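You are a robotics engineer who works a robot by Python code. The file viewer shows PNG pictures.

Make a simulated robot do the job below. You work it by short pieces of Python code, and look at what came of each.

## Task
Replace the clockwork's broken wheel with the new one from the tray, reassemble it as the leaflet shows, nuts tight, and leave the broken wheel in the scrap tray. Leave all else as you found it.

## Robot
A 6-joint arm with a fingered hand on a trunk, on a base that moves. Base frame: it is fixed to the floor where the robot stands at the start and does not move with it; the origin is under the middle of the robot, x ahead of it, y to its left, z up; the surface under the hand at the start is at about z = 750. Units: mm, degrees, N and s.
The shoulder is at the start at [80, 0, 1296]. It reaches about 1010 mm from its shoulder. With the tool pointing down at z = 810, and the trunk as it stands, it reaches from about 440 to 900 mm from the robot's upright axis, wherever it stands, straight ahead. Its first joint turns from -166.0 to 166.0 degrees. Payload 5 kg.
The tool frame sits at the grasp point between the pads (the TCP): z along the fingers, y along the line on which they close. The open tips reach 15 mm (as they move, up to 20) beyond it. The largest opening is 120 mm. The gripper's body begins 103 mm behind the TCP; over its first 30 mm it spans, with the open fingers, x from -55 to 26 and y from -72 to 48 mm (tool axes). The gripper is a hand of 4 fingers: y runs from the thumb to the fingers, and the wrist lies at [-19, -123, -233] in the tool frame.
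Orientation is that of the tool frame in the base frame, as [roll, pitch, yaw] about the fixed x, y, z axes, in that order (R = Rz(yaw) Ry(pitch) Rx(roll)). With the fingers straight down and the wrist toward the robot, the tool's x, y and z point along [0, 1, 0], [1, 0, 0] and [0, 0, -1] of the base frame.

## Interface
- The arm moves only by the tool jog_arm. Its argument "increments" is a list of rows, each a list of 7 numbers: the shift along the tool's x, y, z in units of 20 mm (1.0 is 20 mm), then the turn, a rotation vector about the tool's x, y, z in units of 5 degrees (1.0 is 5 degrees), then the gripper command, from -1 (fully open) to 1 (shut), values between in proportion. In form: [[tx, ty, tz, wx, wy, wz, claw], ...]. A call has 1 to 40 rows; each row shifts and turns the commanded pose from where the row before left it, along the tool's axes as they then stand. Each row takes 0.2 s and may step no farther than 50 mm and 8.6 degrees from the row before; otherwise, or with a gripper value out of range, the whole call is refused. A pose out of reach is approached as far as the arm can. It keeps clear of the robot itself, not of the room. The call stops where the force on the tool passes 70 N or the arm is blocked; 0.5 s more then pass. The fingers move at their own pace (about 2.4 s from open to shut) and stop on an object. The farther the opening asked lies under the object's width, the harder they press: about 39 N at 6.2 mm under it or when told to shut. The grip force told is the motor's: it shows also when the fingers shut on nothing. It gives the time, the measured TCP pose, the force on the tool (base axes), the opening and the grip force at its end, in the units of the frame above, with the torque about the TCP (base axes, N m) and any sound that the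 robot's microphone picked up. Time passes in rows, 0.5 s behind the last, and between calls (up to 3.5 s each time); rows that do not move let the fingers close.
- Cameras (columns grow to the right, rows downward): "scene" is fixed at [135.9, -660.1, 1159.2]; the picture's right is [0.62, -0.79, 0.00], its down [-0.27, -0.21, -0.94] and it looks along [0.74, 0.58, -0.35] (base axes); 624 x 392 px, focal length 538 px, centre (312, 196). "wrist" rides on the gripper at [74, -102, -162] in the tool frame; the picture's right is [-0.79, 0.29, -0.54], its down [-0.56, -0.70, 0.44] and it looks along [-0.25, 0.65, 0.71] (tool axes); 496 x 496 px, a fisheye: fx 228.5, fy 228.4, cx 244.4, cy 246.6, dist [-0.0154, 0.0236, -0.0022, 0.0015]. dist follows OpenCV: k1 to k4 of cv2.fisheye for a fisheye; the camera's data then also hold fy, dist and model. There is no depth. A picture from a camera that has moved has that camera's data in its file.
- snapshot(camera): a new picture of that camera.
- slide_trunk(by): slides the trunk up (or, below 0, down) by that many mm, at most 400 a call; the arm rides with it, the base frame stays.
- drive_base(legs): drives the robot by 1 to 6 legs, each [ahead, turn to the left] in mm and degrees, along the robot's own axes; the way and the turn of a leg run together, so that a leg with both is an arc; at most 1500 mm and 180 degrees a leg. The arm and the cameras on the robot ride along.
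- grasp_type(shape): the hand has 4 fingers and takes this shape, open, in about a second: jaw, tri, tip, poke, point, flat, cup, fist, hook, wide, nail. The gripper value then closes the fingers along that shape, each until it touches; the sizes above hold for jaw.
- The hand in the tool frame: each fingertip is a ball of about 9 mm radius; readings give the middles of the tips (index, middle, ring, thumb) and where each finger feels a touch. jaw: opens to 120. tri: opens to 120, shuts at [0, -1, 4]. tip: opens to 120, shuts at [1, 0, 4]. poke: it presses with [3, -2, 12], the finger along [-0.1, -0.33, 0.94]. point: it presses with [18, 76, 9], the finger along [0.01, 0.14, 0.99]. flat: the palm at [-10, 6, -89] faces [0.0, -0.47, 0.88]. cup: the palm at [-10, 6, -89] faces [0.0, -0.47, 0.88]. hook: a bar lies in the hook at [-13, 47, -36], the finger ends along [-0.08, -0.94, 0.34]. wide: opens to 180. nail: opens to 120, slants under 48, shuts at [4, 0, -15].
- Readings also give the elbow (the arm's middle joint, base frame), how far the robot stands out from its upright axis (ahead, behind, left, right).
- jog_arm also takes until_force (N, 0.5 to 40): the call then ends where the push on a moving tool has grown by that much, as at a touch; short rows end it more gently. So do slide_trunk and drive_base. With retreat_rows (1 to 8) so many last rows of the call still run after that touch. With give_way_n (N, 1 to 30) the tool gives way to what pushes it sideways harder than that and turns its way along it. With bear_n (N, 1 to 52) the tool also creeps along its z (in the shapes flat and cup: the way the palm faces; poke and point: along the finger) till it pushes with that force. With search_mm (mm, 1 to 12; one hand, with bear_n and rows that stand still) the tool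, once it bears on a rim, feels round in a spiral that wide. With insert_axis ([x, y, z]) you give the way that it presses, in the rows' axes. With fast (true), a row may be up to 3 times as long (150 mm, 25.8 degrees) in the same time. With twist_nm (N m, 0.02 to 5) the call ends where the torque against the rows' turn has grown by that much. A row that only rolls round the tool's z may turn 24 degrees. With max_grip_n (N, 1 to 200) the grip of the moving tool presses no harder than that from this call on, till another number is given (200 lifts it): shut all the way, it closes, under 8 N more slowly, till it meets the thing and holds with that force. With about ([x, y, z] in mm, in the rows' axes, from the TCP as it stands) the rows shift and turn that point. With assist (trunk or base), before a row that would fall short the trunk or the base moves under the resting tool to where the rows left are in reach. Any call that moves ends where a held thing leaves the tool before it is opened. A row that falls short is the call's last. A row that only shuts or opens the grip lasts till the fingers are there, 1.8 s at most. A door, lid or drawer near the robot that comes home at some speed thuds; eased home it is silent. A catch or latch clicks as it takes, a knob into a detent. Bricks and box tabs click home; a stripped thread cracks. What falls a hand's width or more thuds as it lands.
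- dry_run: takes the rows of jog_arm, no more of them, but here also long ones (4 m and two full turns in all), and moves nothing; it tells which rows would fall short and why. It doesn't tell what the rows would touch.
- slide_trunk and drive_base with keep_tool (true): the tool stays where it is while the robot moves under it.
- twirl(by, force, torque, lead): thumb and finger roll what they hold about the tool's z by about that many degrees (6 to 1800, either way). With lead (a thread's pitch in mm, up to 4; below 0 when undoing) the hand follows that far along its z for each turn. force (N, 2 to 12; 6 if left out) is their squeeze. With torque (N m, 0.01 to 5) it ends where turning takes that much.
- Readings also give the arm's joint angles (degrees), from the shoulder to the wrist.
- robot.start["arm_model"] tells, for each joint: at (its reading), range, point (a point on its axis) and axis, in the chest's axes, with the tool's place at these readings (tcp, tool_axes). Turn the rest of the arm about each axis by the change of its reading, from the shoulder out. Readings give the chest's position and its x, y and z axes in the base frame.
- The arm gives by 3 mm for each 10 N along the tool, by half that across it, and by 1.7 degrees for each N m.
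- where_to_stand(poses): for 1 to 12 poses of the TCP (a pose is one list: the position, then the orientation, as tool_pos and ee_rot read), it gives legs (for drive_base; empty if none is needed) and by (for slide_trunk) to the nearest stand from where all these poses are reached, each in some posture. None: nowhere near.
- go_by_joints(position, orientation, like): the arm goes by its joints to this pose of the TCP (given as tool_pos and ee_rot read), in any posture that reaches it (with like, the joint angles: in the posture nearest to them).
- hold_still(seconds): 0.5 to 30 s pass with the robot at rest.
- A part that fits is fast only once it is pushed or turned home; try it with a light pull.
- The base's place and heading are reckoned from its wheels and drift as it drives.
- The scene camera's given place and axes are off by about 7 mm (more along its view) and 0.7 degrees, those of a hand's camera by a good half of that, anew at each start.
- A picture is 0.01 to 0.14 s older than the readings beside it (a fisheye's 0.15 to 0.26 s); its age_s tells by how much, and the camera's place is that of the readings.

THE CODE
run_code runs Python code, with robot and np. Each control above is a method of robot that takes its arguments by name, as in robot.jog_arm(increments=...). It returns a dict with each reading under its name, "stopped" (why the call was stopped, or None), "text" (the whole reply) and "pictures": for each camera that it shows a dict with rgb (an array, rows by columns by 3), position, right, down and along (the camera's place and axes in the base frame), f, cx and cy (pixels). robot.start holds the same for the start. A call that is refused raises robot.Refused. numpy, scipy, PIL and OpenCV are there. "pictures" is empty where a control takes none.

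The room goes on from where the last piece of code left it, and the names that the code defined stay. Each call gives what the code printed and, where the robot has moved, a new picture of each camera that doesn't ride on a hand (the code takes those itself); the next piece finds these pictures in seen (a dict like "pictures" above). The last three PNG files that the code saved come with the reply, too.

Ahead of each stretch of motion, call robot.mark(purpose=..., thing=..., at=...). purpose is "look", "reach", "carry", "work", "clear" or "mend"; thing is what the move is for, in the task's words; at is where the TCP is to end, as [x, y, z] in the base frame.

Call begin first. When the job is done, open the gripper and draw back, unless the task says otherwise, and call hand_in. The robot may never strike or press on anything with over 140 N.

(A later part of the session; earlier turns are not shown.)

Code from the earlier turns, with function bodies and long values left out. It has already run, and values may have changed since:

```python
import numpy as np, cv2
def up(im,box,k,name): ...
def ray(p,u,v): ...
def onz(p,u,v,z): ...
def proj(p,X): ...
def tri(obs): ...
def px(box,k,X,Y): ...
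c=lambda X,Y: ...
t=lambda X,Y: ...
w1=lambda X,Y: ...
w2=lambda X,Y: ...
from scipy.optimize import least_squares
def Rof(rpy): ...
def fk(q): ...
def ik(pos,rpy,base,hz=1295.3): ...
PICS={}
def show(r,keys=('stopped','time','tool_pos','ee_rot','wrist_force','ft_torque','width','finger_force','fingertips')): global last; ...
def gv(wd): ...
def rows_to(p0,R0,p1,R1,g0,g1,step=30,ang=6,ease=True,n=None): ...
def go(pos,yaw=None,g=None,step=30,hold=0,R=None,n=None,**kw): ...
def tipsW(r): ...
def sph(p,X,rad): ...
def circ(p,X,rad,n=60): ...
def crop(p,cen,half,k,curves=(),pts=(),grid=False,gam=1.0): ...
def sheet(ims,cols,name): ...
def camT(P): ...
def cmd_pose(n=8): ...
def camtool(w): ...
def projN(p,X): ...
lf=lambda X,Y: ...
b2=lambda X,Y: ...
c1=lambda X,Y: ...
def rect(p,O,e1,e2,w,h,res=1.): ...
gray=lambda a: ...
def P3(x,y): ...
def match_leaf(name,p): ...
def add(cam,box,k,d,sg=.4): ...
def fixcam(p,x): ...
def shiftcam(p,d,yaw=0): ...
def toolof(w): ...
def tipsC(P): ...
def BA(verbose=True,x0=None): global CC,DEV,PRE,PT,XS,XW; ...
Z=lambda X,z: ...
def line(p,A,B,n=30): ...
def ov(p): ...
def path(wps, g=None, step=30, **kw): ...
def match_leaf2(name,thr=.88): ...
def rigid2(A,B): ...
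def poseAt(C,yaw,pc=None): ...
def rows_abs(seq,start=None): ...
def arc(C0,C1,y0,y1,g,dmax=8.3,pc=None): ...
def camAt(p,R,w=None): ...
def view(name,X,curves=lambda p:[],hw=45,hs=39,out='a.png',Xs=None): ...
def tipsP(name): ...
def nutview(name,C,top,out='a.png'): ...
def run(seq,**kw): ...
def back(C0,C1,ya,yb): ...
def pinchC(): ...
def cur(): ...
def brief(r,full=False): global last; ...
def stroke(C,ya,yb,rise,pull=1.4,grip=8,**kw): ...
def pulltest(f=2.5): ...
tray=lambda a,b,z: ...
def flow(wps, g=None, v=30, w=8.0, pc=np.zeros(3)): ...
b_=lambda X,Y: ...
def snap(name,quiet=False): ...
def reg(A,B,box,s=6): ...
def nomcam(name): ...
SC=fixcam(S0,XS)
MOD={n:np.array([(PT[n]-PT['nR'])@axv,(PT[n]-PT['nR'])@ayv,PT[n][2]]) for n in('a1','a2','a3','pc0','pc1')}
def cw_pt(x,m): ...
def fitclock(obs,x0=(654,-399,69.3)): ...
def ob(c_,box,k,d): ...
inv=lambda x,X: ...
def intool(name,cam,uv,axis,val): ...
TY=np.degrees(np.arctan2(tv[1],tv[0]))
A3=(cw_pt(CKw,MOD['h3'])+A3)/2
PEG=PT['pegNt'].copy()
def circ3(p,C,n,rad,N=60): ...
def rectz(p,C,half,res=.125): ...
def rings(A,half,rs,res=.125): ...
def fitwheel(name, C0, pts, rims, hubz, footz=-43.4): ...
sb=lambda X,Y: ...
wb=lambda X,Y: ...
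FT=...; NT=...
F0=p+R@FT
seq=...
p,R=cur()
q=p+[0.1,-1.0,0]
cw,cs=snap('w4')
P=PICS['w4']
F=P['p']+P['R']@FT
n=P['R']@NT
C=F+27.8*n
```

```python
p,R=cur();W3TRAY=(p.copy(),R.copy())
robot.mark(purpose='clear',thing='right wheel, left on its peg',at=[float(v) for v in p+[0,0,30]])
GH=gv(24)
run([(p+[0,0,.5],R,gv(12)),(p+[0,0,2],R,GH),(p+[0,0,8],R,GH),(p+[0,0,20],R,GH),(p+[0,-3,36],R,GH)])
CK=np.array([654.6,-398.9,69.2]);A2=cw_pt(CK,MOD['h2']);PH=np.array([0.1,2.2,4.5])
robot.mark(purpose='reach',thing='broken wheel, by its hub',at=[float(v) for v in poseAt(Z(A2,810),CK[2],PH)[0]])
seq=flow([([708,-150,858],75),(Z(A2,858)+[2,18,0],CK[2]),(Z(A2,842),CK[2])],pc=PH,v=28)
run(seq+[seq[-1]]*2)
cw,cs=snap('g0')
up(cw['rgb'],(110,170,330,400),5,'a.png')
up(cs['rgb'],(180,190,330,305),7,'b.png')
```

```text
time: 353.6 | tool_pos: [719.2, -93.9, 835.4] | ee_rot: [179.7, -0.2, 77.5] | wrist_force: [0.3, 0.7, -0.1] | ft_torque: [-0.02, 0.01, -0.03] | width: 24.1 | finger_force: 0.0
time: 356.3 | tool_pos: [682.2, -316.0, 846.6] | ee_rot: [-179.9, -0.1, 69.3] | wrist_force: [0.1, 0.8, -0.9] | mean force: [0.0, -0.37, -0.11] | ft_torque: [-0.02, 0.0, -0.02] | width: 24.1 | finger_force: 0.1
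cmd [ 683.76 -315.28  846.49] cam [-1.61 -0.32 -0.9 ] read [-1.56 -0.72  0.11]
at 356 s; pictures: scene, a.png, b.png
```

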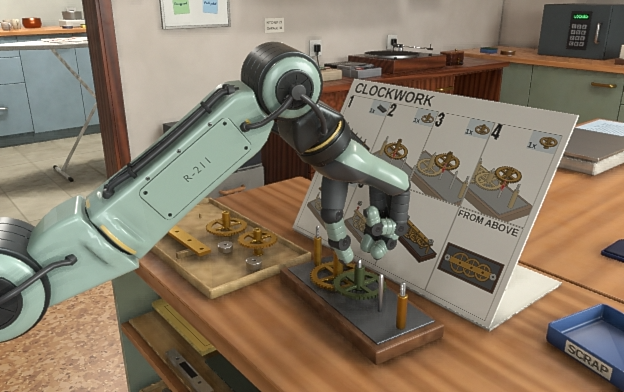

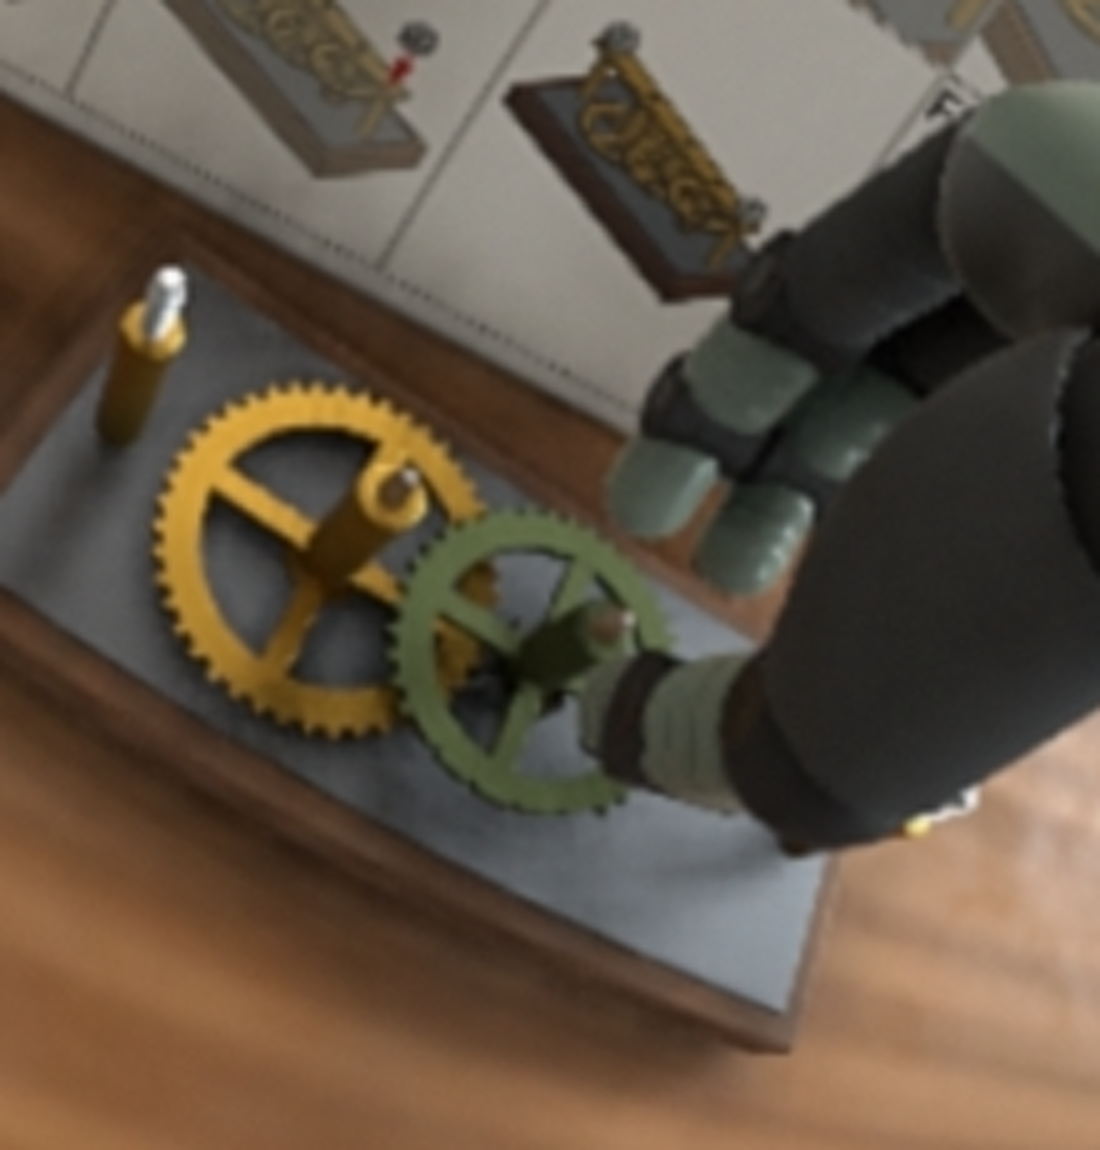

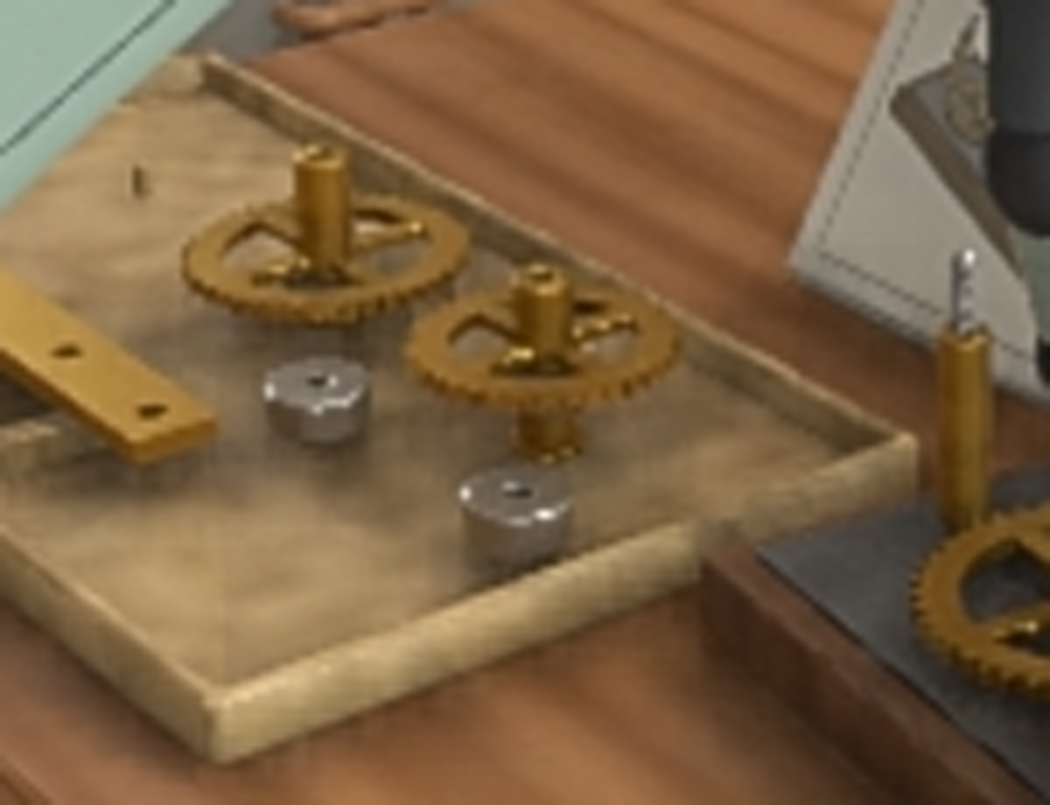

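```python
CKg=fitclock(ob(cw,(110,170),5,dict(h1=(393,496),h2=(600,630),sL=(171,277),pc1=(783,1012))))
s1=tri([(CC['4'],*px((0,0),2.4,730,964)),(SC,*px((524,290),8,203,265))]);s2=tri([(CC['4'],*px((0,0),2.4,848,973)),(SC,*px((524,290),8,625,110))]);print(s1,s2)
zr=(s1[0][2]+s2[0][2])/2
s3=onz(CC['4'],*px((0,0),2.4,831,1150),zr);s4=onz(CC['4'],*px((0,0),2.4,722,1170),zr);print(s3,s4)
SCR=(s1[0]+s2[0]+s3+s4)/4;print(SCR)
A2=(A2+cw_pt(CKg,MOD['h2']))/2;print(A2)
p2,R2=poseAt(Z(A2,810.0),CK[2],PH)
run([(Z(p2,z),R2,GH) for z in (838,830,823,818,p2[2],p2[2])],until_force=3)
assert last['stopped'] is None
r=run([(p2,R2,1)]*4,max_grip_n=8);brief(r,True)
cw,cs=snap('g1')
view('g1',Z(A2,805),lambda p:[circ(p,Z(A2,817.7),6.2,20),circ(p,Z(A2,793),36,50)],hw=52,hs=39)
```

```text
clock [ 654.95 -398.71   69.2 ] res {'h1w': array([-0.7, -0.2]), 'h2w': array([-0.1,  0.1]), 'sLw': array([0.8, 0.4]), 'pc1w': array([-0.1, -0.2])}
(array([ 765.61, -539.98,  773.23]), [8.12, 8.12]) (array([ 867.35, -584.46,  775.28]), [0.33, 0.33])
[ 820.07 -702.63  774.25] [ 723.2  -651.54  774.25]
[ 794.06 -619.65  774.25]
[ 686.25 -315.94  817.7 ]
time: 358.1 | tool_pos: [684.7, -316.1, 813.2] | ee_rot: [-179.9, -0.1, 69.3] | wrist_force: [0.0, 0.8, 0.2] | ft_torque: [-0.01, -0.01, 0.03] | width: 24.1 | finger_force: 0.1
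time: 359.3 | tool_pos: [684.9, -316.0, 813.3] | ee_rot: [-180.0, -0.1, 69.3] | wrist_force: [-0.9, -0.8, -0.7] | mean force: [-0.07, 0.0, 0.17] | ft_torque: [-0.02, 0.02, -0.02] | width: 5.9 | finger_force: 6.8 | touch: [[3.6, 6.1, 5.1], [-5.6, 4.7, 4.2], -, [0.4, -6.2, 4.4]]
time: 359.3 | tool_pos: [684.9, -316.0, 813.3] | ee_rot: [-180.0, -0.1, 69.3] | wrist_force: [-0.9, -0.8, -0.7] | mean force: [-0.07, 0.0, 0.17] | ft_torque: [-0.02, 0.02, -0.02] | width: 5.9 | finger_force: 6.8 | fingertips: [[11.2, 9.2, 4.4], [-10.9, 11.6, 4.5], [-33.4, -8.1, -66.0], [-0.2, -15.1, 2.8]] | touch: [[3.6, 6.1, 5.1], [-5.6, 4.7, 4.2], -, [0.4, -6.2, 4.4]]
cmd [ 684.03 -315.6   814.23] cam [ 0.72  0.43 -1.22] read [ 0.87 -0.4  -0.93]
at 359 s; pictures: scene, a.png
```

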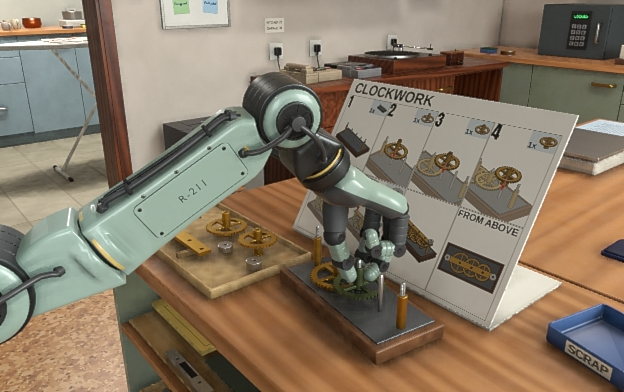

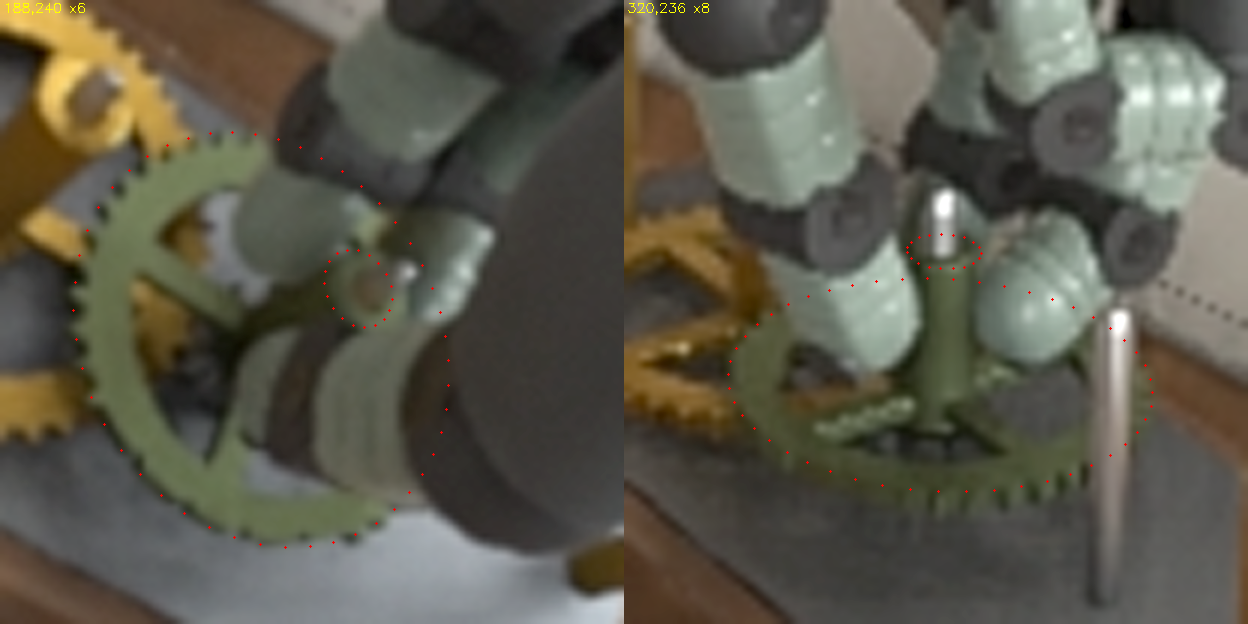

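```python
p,R=cur();W2REF=(p.copy(),R.copy())
FG=np.array([0,1.5,40.3]);SCR=np.array([795.,-619,755])
robot.mark(purpose='carry',thing='broken wheel to the scrap tray',at=[795,-619,796])
r=run([(p+[0,0,d],R,1) for d in (2,5,9,14,19,24,29,34,39,44,49,54,59,64,69)],until_force=5)
assert r['stopped'] is None
cw,cs=snap('g2')
p,R=cur();F0=p+R@FG
seq=flow([(F0+[-2,-12,12],69),([690,-440,858],66),([745,-560,835],63),(Z(SCR,803)+[-5,8,0],62),(Z(SCR,786),62)],pc=FG,v=27)
d=robot.dry_run(increments=rows_abs(seq));print(d['text'],r['mean force'] if 'mean force' in r else '')
view('g2',Z(A2,850),lambda p:[],hw=52,hs=52)
```

```text
time: 362.6 | tool_pos: [685.2, -316.2, 882.7] | ee_rot: [-180.0, -0.1, 69.3] | wrist_force: [0.2, 0.4, -1.6] | ft_torque: [0.02, -0.03, 0.02] | width: 4.4 | finger_force: 8.3 | touch: [[4.9, 6.8, 5.7], [-4.9, 6.5, 4.0], -, [-1.3, -3.5, 2.9]]
cmd [ 684.16 -315.67  883.21] cam [-0.36 -1.19 -0.38] read [ 1.04 -0.53 -0.51]
every row is in reach
fingertips at the last pose, as now bent (base frame): [[807.0, -613.0, 822.0], [797.0, -634.0, 823.0], [774.0, -645.0, 905.0], [783.0, -613.0, 824.0]]
at 363 s; pictures: scene, a.png
```

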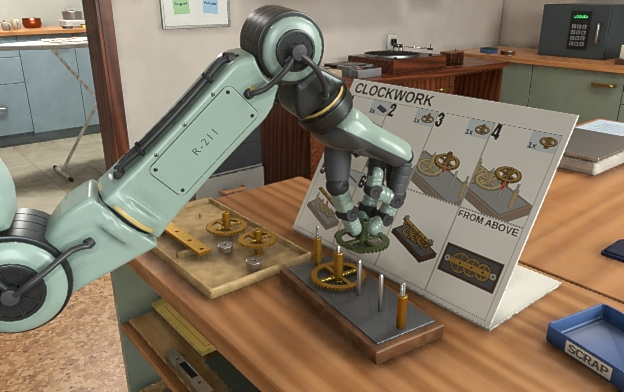

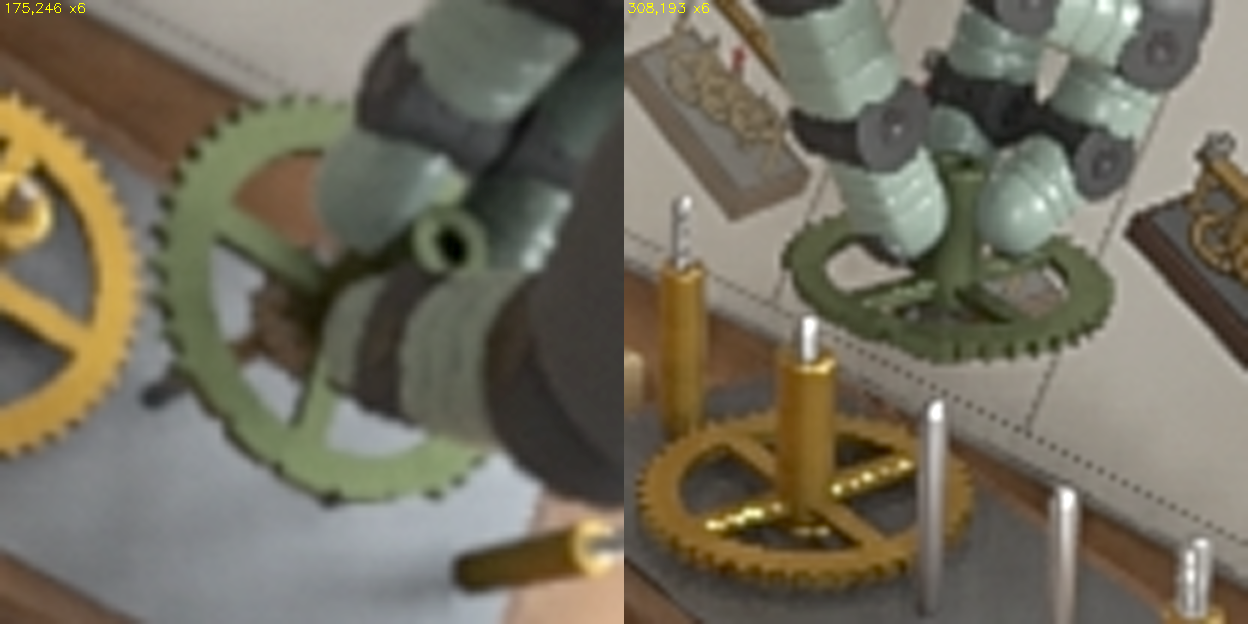

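```python
run(seq+[seq[-1]])
cw,cs=snap('g3');P=PICS['g3'];F=P['p']+P['R']@FG
view('g3',F,lambda p:[circ(p,Z(F,773),36.5,50),circ(p,Z(F,755),9,14)],hw=105,hs=63,Xs=F+[0,30,20])
```

```text
time: 366.3 | tool_pos: [793.6, -620.7, 826.0] | ee_rot: [-179.8, -0.3, 62.2] | wrist_force: [0.4, 0.5, -1.2] | ft_torque: [0.02, 0.01, 0.02] | width: 4.1 | finger_force: 7.6 | touch: [[5.1, 7.1, 4.6], [-6.2, 6.7, 3.7], -, [-1.9, -3.7, 3.5]]
cmd [ 793.86 -618.49  826.44] cam [ 0.22 -0.29  0.49] read [-0.26 -2.21 -0.44]
at 366 s; pictures: scene, a.png
```

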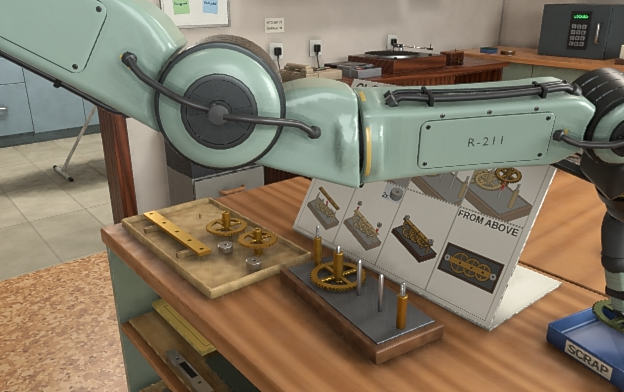

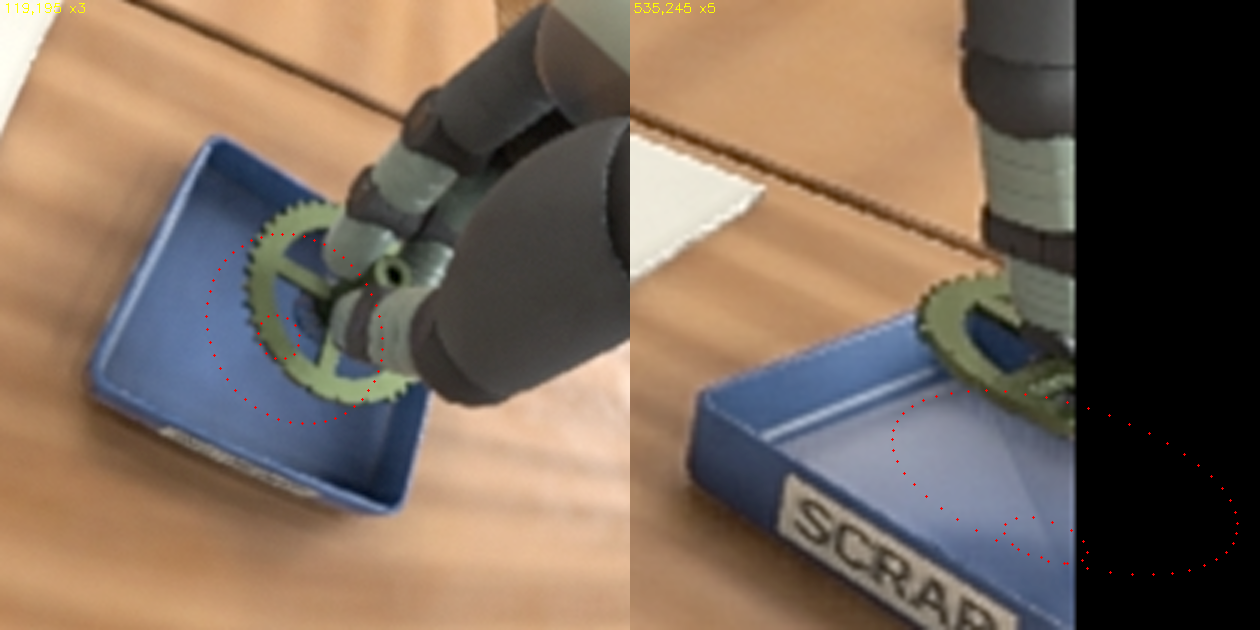

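```python
p,R=cur()
r=run([(Z(p,z),R,1) for z in (821,816,811,806,802,799,797,795,793,791,789,787)],until_force=2.5)
cw,cs=snap('g4');P=PICS['g4'];F=P['p']+P['R']@FG;print(F)
view('g4',F,lambda p:[],hw=105,hs=63,Xs=F+[0,30,20])
```

```text
time: 369.2 | tool_pos: [794.2, -618.4, 793.3] | ee_rot: [-179.9, -0.3, 62.2] | wrist_force: [0.5, -0.1, -0.5] | ft_torque: [-0.04, -0.04, 0.01] | width: 4.4 | finger_force: 8.0 | touch: [[5.6, 7.5, 4.7], [-6.2, 6.9, 3.8], -, [-1.1, -3.9, 3.2]] | stopped in row 12: the force on the tool changed by as much as was asked; the commanded pose now lies on the row's line, as far along as the tool got
cmd [ 793.84 -618.33  792.21] cam [-0.76  0.54  1.47] read [ 0.36 -0.07  1.09]
[ 795.21 -618.88  752.44]
at 369 s; pictures: scene, a.png
```

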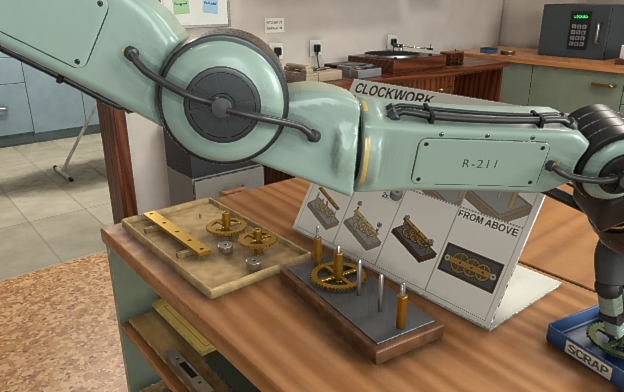

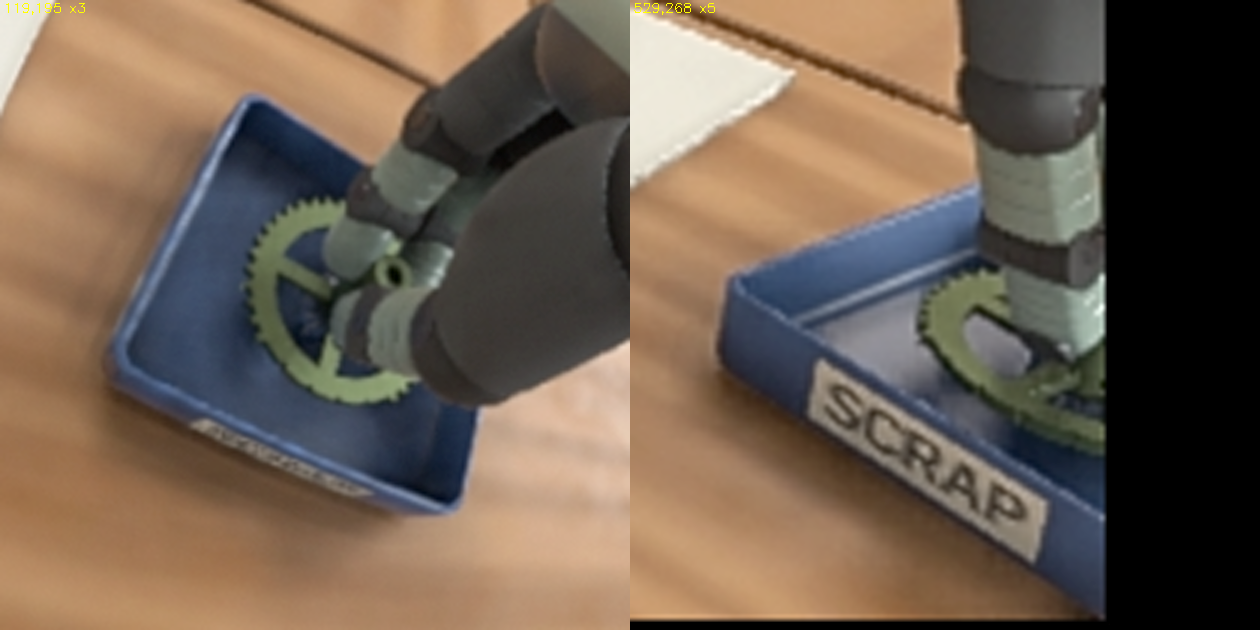

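```python
p,R=cur()
robot.mark(purpose='clear',thing='broken wheel, left in the scrap tray',at=[float(v) for v in p+[0,0,36]])
run([(p,R,gv(12)),(p+[0,0,1],R,GH),(p+[0,0,7],R,GH),(p+[0,0,19],R,GH),(p+[-3,3,36],R,GH)])
snap('g5')
NEW=PT['new'].copy()
robot.mark(purpose='reach',thing='new wheel, by its hub',at=[float(v) for v in poseAt(Z(NEW,792),72,PH)[0]])
seq=flow([([745,-560,858],63),([690,-440,872],66),([688,-230,875],70),(Z(NEW,842)+[-6,-25,0],72),(Z(NEW,818),72)],pc=PH,v=34)
run(seq+[seq[-1]]*2)
cw,cs=snap('v0')
view('v0',Z(NEW,785),lambda p:[circ(p,NEW,6.2,20),circ(p,Z(NEW,775),36,50),circ(p,Z(NEW,775),26.5,50)],hw=52,hs=39)
up(cs['rgb'],(524,290,624,392),6,'b.png')
```

```text
time: 371.5 | tool_pos: [790.1, -613.1, 827.8] | ee_rot: [-179.9, -0.2, 62.2] | wrist_force: [-0.6, -0.1, -0.3] | ft_torque: [0.0, 0.0, -0.01] | width: 20.9 | finger_force: 0.1
cmd [ 790.7  -615.43  828.46] cam [-1.03  3.29 -1.05] read [-0.6   2.33 -0.66]
time: 376.6 | tool_pos: [740.0, 4.6, 821.6] | ee_rot: [179.8, -0.1, 72.0] | wrist_force: [0.5, -0.1, -0.3] | mean force: [0.19, 0.47, -0.16] | ft_torque: [0.01, 0.03, 0.0] | width: 20.9 | finger_force: 0.0
cmd [739.18   5.12 821.69] cam [ 1.23  0.77 -0.27] read [ 0.82 -0.52 -0.09]
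at 377 s; pictures: scene, a.png, b.png
```

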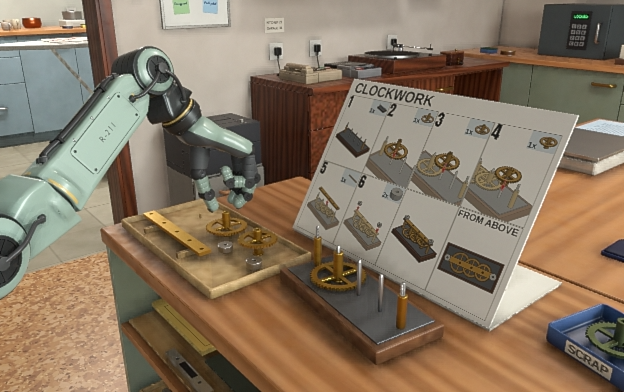

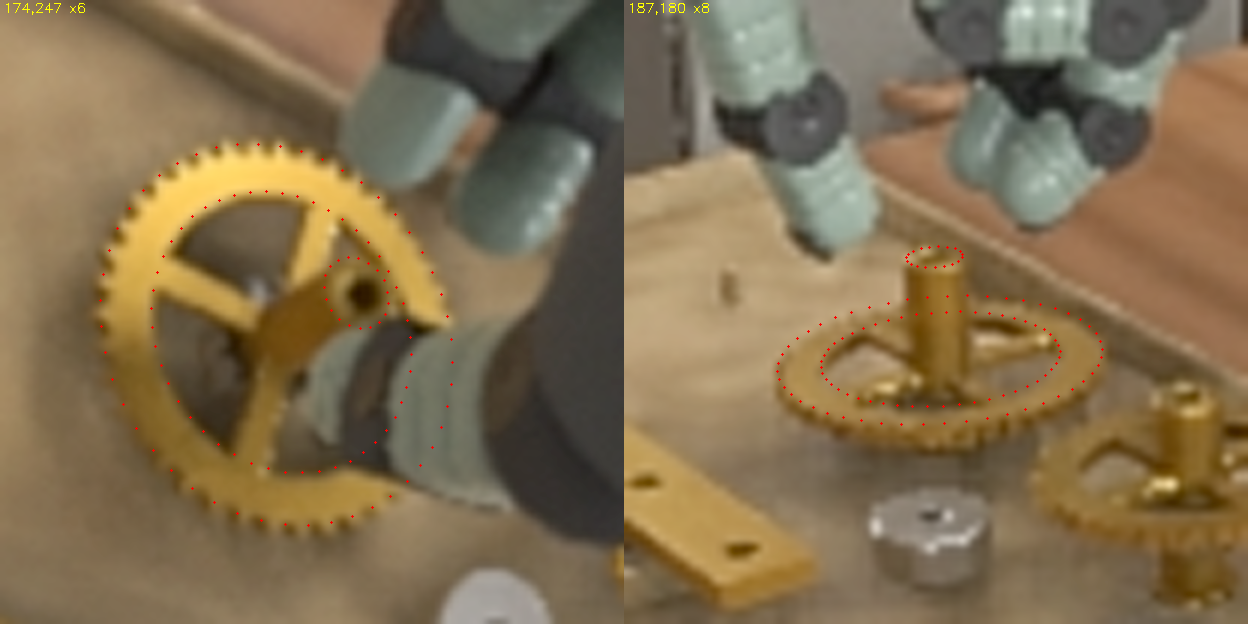

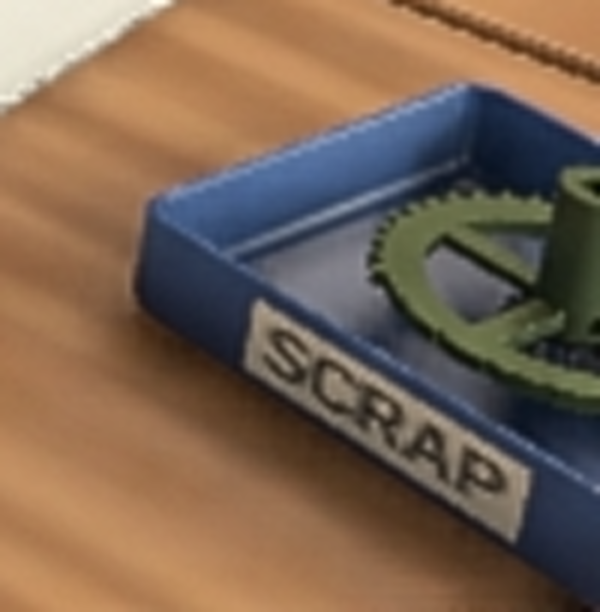

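```python
NW=tri([(cw,*px((174,247),6,362,294)),(cs,*px((187,180),8,935-624,257))]);print(NW)
pn,Rn=poseAt(Z(NEW+[.2,-.4,0],792.0),72,np.array([0.1,1.6,4.5]))
run([(Z(pn,z),Rn,GH) for z in (815,808,802,pn[2],pn[2])],until_force=3)
assert last['stopped'] is None
r=run([(pn,Rn,1)]*4,max_grip_n=8);brief(r,True)
snap('v1')
p,R=cur()
robot.mark(purpose='carry',thing='new wheel to the middle arbor',at=[float(v) for v in W2REF[0]])
r=run([(p+[0,0,d],R,1) for d in (2,5,9,13,18,23,28,28,28)],until_force=4);brief(r,True)
cw,cs=snap('v2')
up(cs['rgb'],(195,180,265,245),14,'b.png')
up(cw['rgb'],(195,250,275,335),13,'c.png')
```

```text
(array([741.32,   3.71, 799.8 ]), [0.18, 0.18])
time: 377.9 | tool_pos: [741.8, 4.6, 794.5] | ee_rot: [179.8, -0.1, 72.0] | wrist_force: [0.1, 0.2, 0.3] | ft_torque: [-0.01, 0.0, 0.03] | width: 20.9 | finger_force: 0.1
time: 379.2 | tool_pos: [739.7, 4.7, 796.3] | ee_rot: [179.8, -0.1, 72.0] | wrist_force: [-0.4, -0.8, 0.4] | mean force: [-0.11, -0.04, 0.06] | ft_torque: [0.0, 0.03, 0.02] | width: 5.4 | finger_force: 3.6 | touch: [[4.6, 2.6, 5.5], [-4.8, 4.6, 4.1], -, [-1.4, -7.1, 2.8]]
time: 379.2 | tool_pos: [739.7, 4.7, 796.3] | ee_rot: [179.8, -0.1, 72.0] | wrist_force: [-0.4, -0.8, 0.4] | mean force: [-0.11, -0.04, 0.06] | ft_torque: [0.0, 0.03, 0.02] | width: 5.4 | finger_force: 3.6 | fingertips: [[10.8, 7.6, 5.7], [-12.3, 8.5, 4.1], [-32.8, -8.1, -65.0], [0.2, -15.2, 3.1]] | touch: [[4.6, 2.6, 5.5], [-4.8, 4.6, 4.1], -, [-1.4, -7.1, 2.8]]
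cmd [740.58   4.57 796.79] cam [0.87 0.25 0.47] read [-0.88  0.13 -0.49]
time: 381.1 | tool_pos: [742.3, 4.2, 826.1] | ee_rot: [179.8, -0.2, 72.0] | wrist_force: [-0.7, 0.8, -1.1] | mean force: [0.34, 0.16, -0.95] | ft_torque: [-0.02, -0.03, 0.01] | width: 2.6 | finger_force: 7.9 | touch: [[5.8, 4.9, 4.9], [-5.7, 4.7, 4.1], -, [-0.7, -5.8, 4.0]]
time: 381.1 | tool_pos: [742.3, 4.2, 826.1] | ee_rot: [179.8, -0.2, 72.0] | wrist_force: [-0.7, 0.8, -1.1] | mean force: [0.34, 0.16, -0.95] | ft_torque: [-0.02, -0.03, 0.01] | width: 2.6 | finger_force: 7.9 | fingertips: [[11.9, 9.1, 4.2], [-11.2, 8.4, 4.7], [-33.4, -5.3, -77.5], [0.4, -12.8, 2.4]] | touch: [[5.8, 4.9, 4.9], [-5.7, 4.7, 4.1], -, [-0.7, -5.8, 4.0]]
cmd [740.34   4.22 824.  ] cam [2.51 0.41 1.46] read [ 1.96 -0.02  2.1 ]
at 381 s; pictures: scene, b.png, c.png
```

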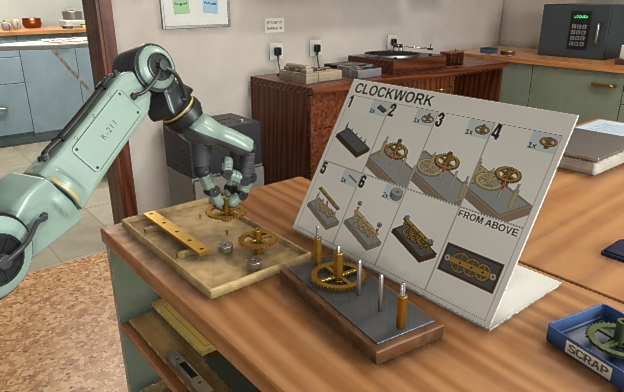

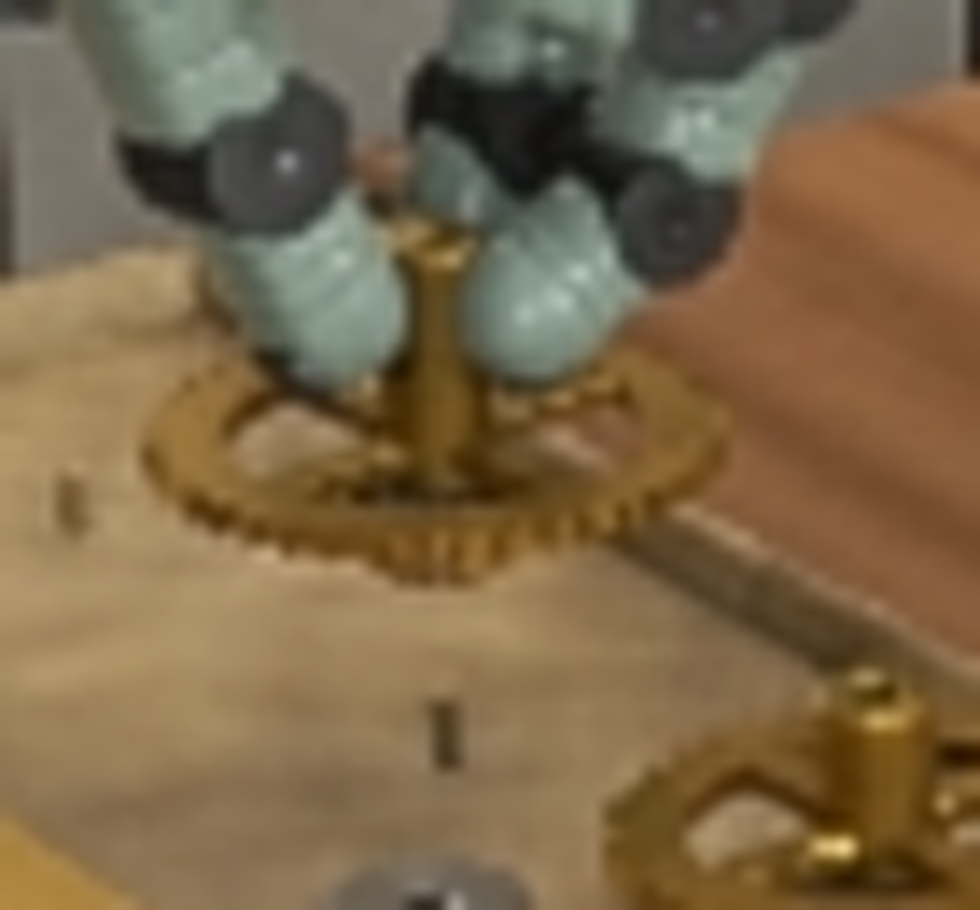

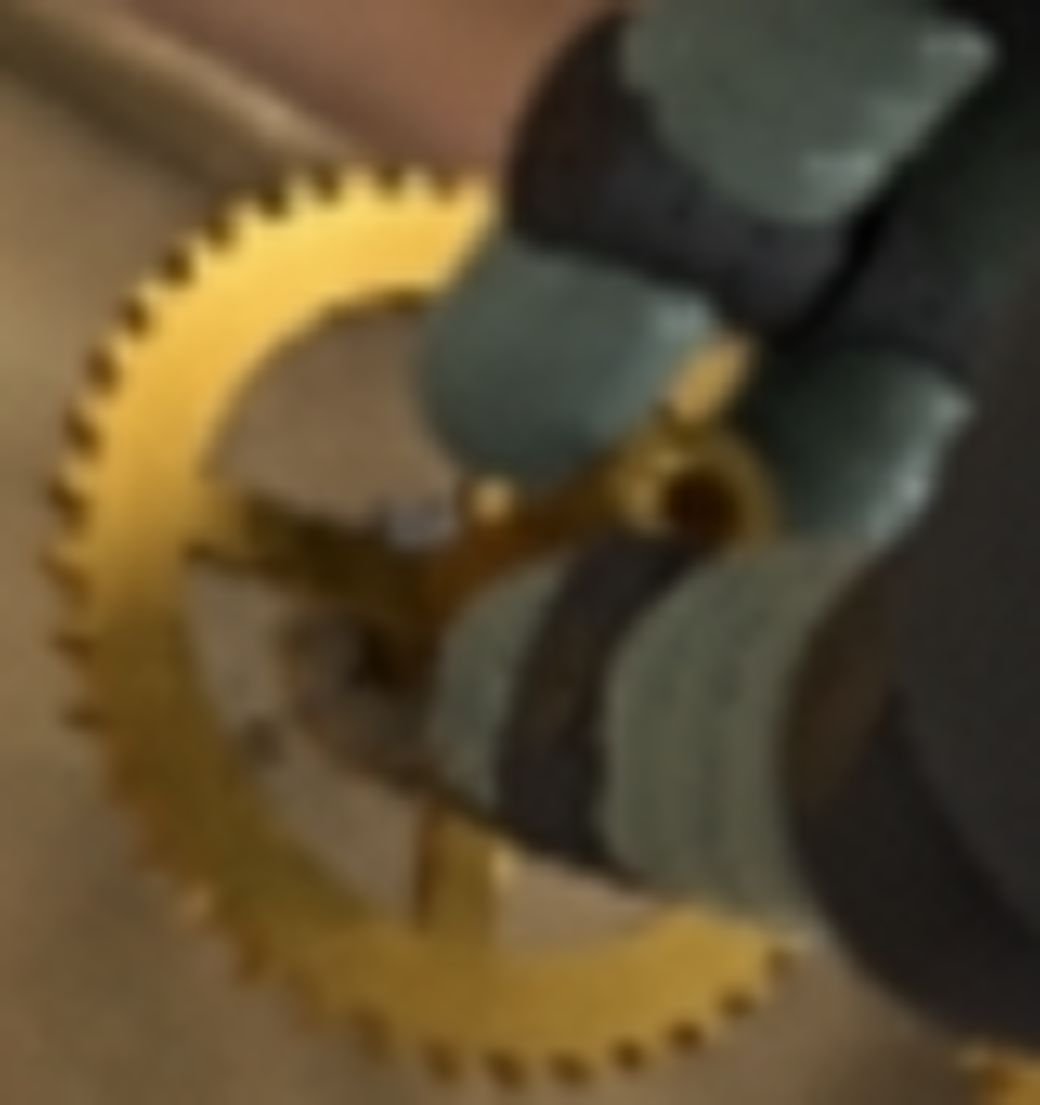

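```python
sb=lambda X,Y:np.array(px((195,180),14,X,Y));wb=lambda X,Y:np.array(px((195,250),13,X,Y))
P=PICS['v2']
FT,NT,C,n=fitwheel('v2',P['p']-[0,0,21],[(cs,24.8,sb(430,234),.6),(cs,0,sb(438,438),np.array([.3,.6])),(cw,24.8,wb(697,503),.5)],
  [(cw,26.3,[wb(*q) for q in ((205,470),(250,365),(330,305),(400,290),(186,600),(215,740),(290,860),(370,920),(560,950),(650,922))])],24.8)
A2=np.array([686.2,-315.9,829.])
p,R=cur();F0=p+R@FT
seq=flow([(F0+[-4,-12,42],72),([712,-130,858],71),(Z(A2,858)+[3,25,0],69.2),(Z(A2,836),69.2)],pc=FT,v=27)
run(seq+[seq[-1]]*3);brief(last,True)
cw,cs=snap('v3')
up(cs['rgb'],(325,212,395,292),14,'b.png')
up(cw['rgb'],(180,250,275,335),13,'c.png')
```

```text
face [741.76   4.27 802.63] n [-0.01 -0.03  1.  ] foot [741.86   4.84 784.04] +- [1.01 1.51] res [-0.1 -0.4 -0.7  1.4 -1.5 -1.3 -2.5  2.9 -1.1  0.7  1.   0.5 -0.1  1.5
  2.6  2.2  0.3  0.9]
tool: foot [ 0.64  0.26 40.83] face [ 0.11  0.39 22.24] n [-0.03  0.01 -1.  ] tilt 1.8
time: 385.1 | tool_pos: [684.7, -315.8, 874.0] | ee_rot: [179.8, -0.1, 69.3] | wrist_force: [-0.9, -0.4, -1.6] | mean force: [-0.3, 0.01, -1.09] | ft_torque: [0.02, -0.02, -0.03] | width: 4.9 | finger_force: 8.2 | touch: [[5.8, 5.1, 4.5], [-6.6, 4.0, 4.5], -, [-1.6, -5.1, 3.4]]
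time: 385.1 | tool_pos: [684.7, -315.8, 874.0] | ee_rot: [179.8, -0.1, 69.3] | wrist_force: [-0.9, -0.4, -1.6] | mean force: [-0.3, 0.01, -1.09] | ft_torque: [0.02, -0.02, -0.03] | width: 4.9 | finger_force: 8.2 | fingertips: [[11.2, 9.0, 3.8], [-11.2, 8.4, 4.7], [-33.4, -5.3, -77.5], [-1.4, -12.8, 3.0]] | touch: [[5.8, 5.1, 4.5], [-6.6, 4.0, 4.5], -, [-1.6, -5.1, 3.4]]
cmd [ 685.68 -316.49  876.3 ] cam [ 0.15  1.34 -1.17] read [-0.98  0.69 -2.3 ]
at 385 s; pictures: scene, b.png, c.png
```

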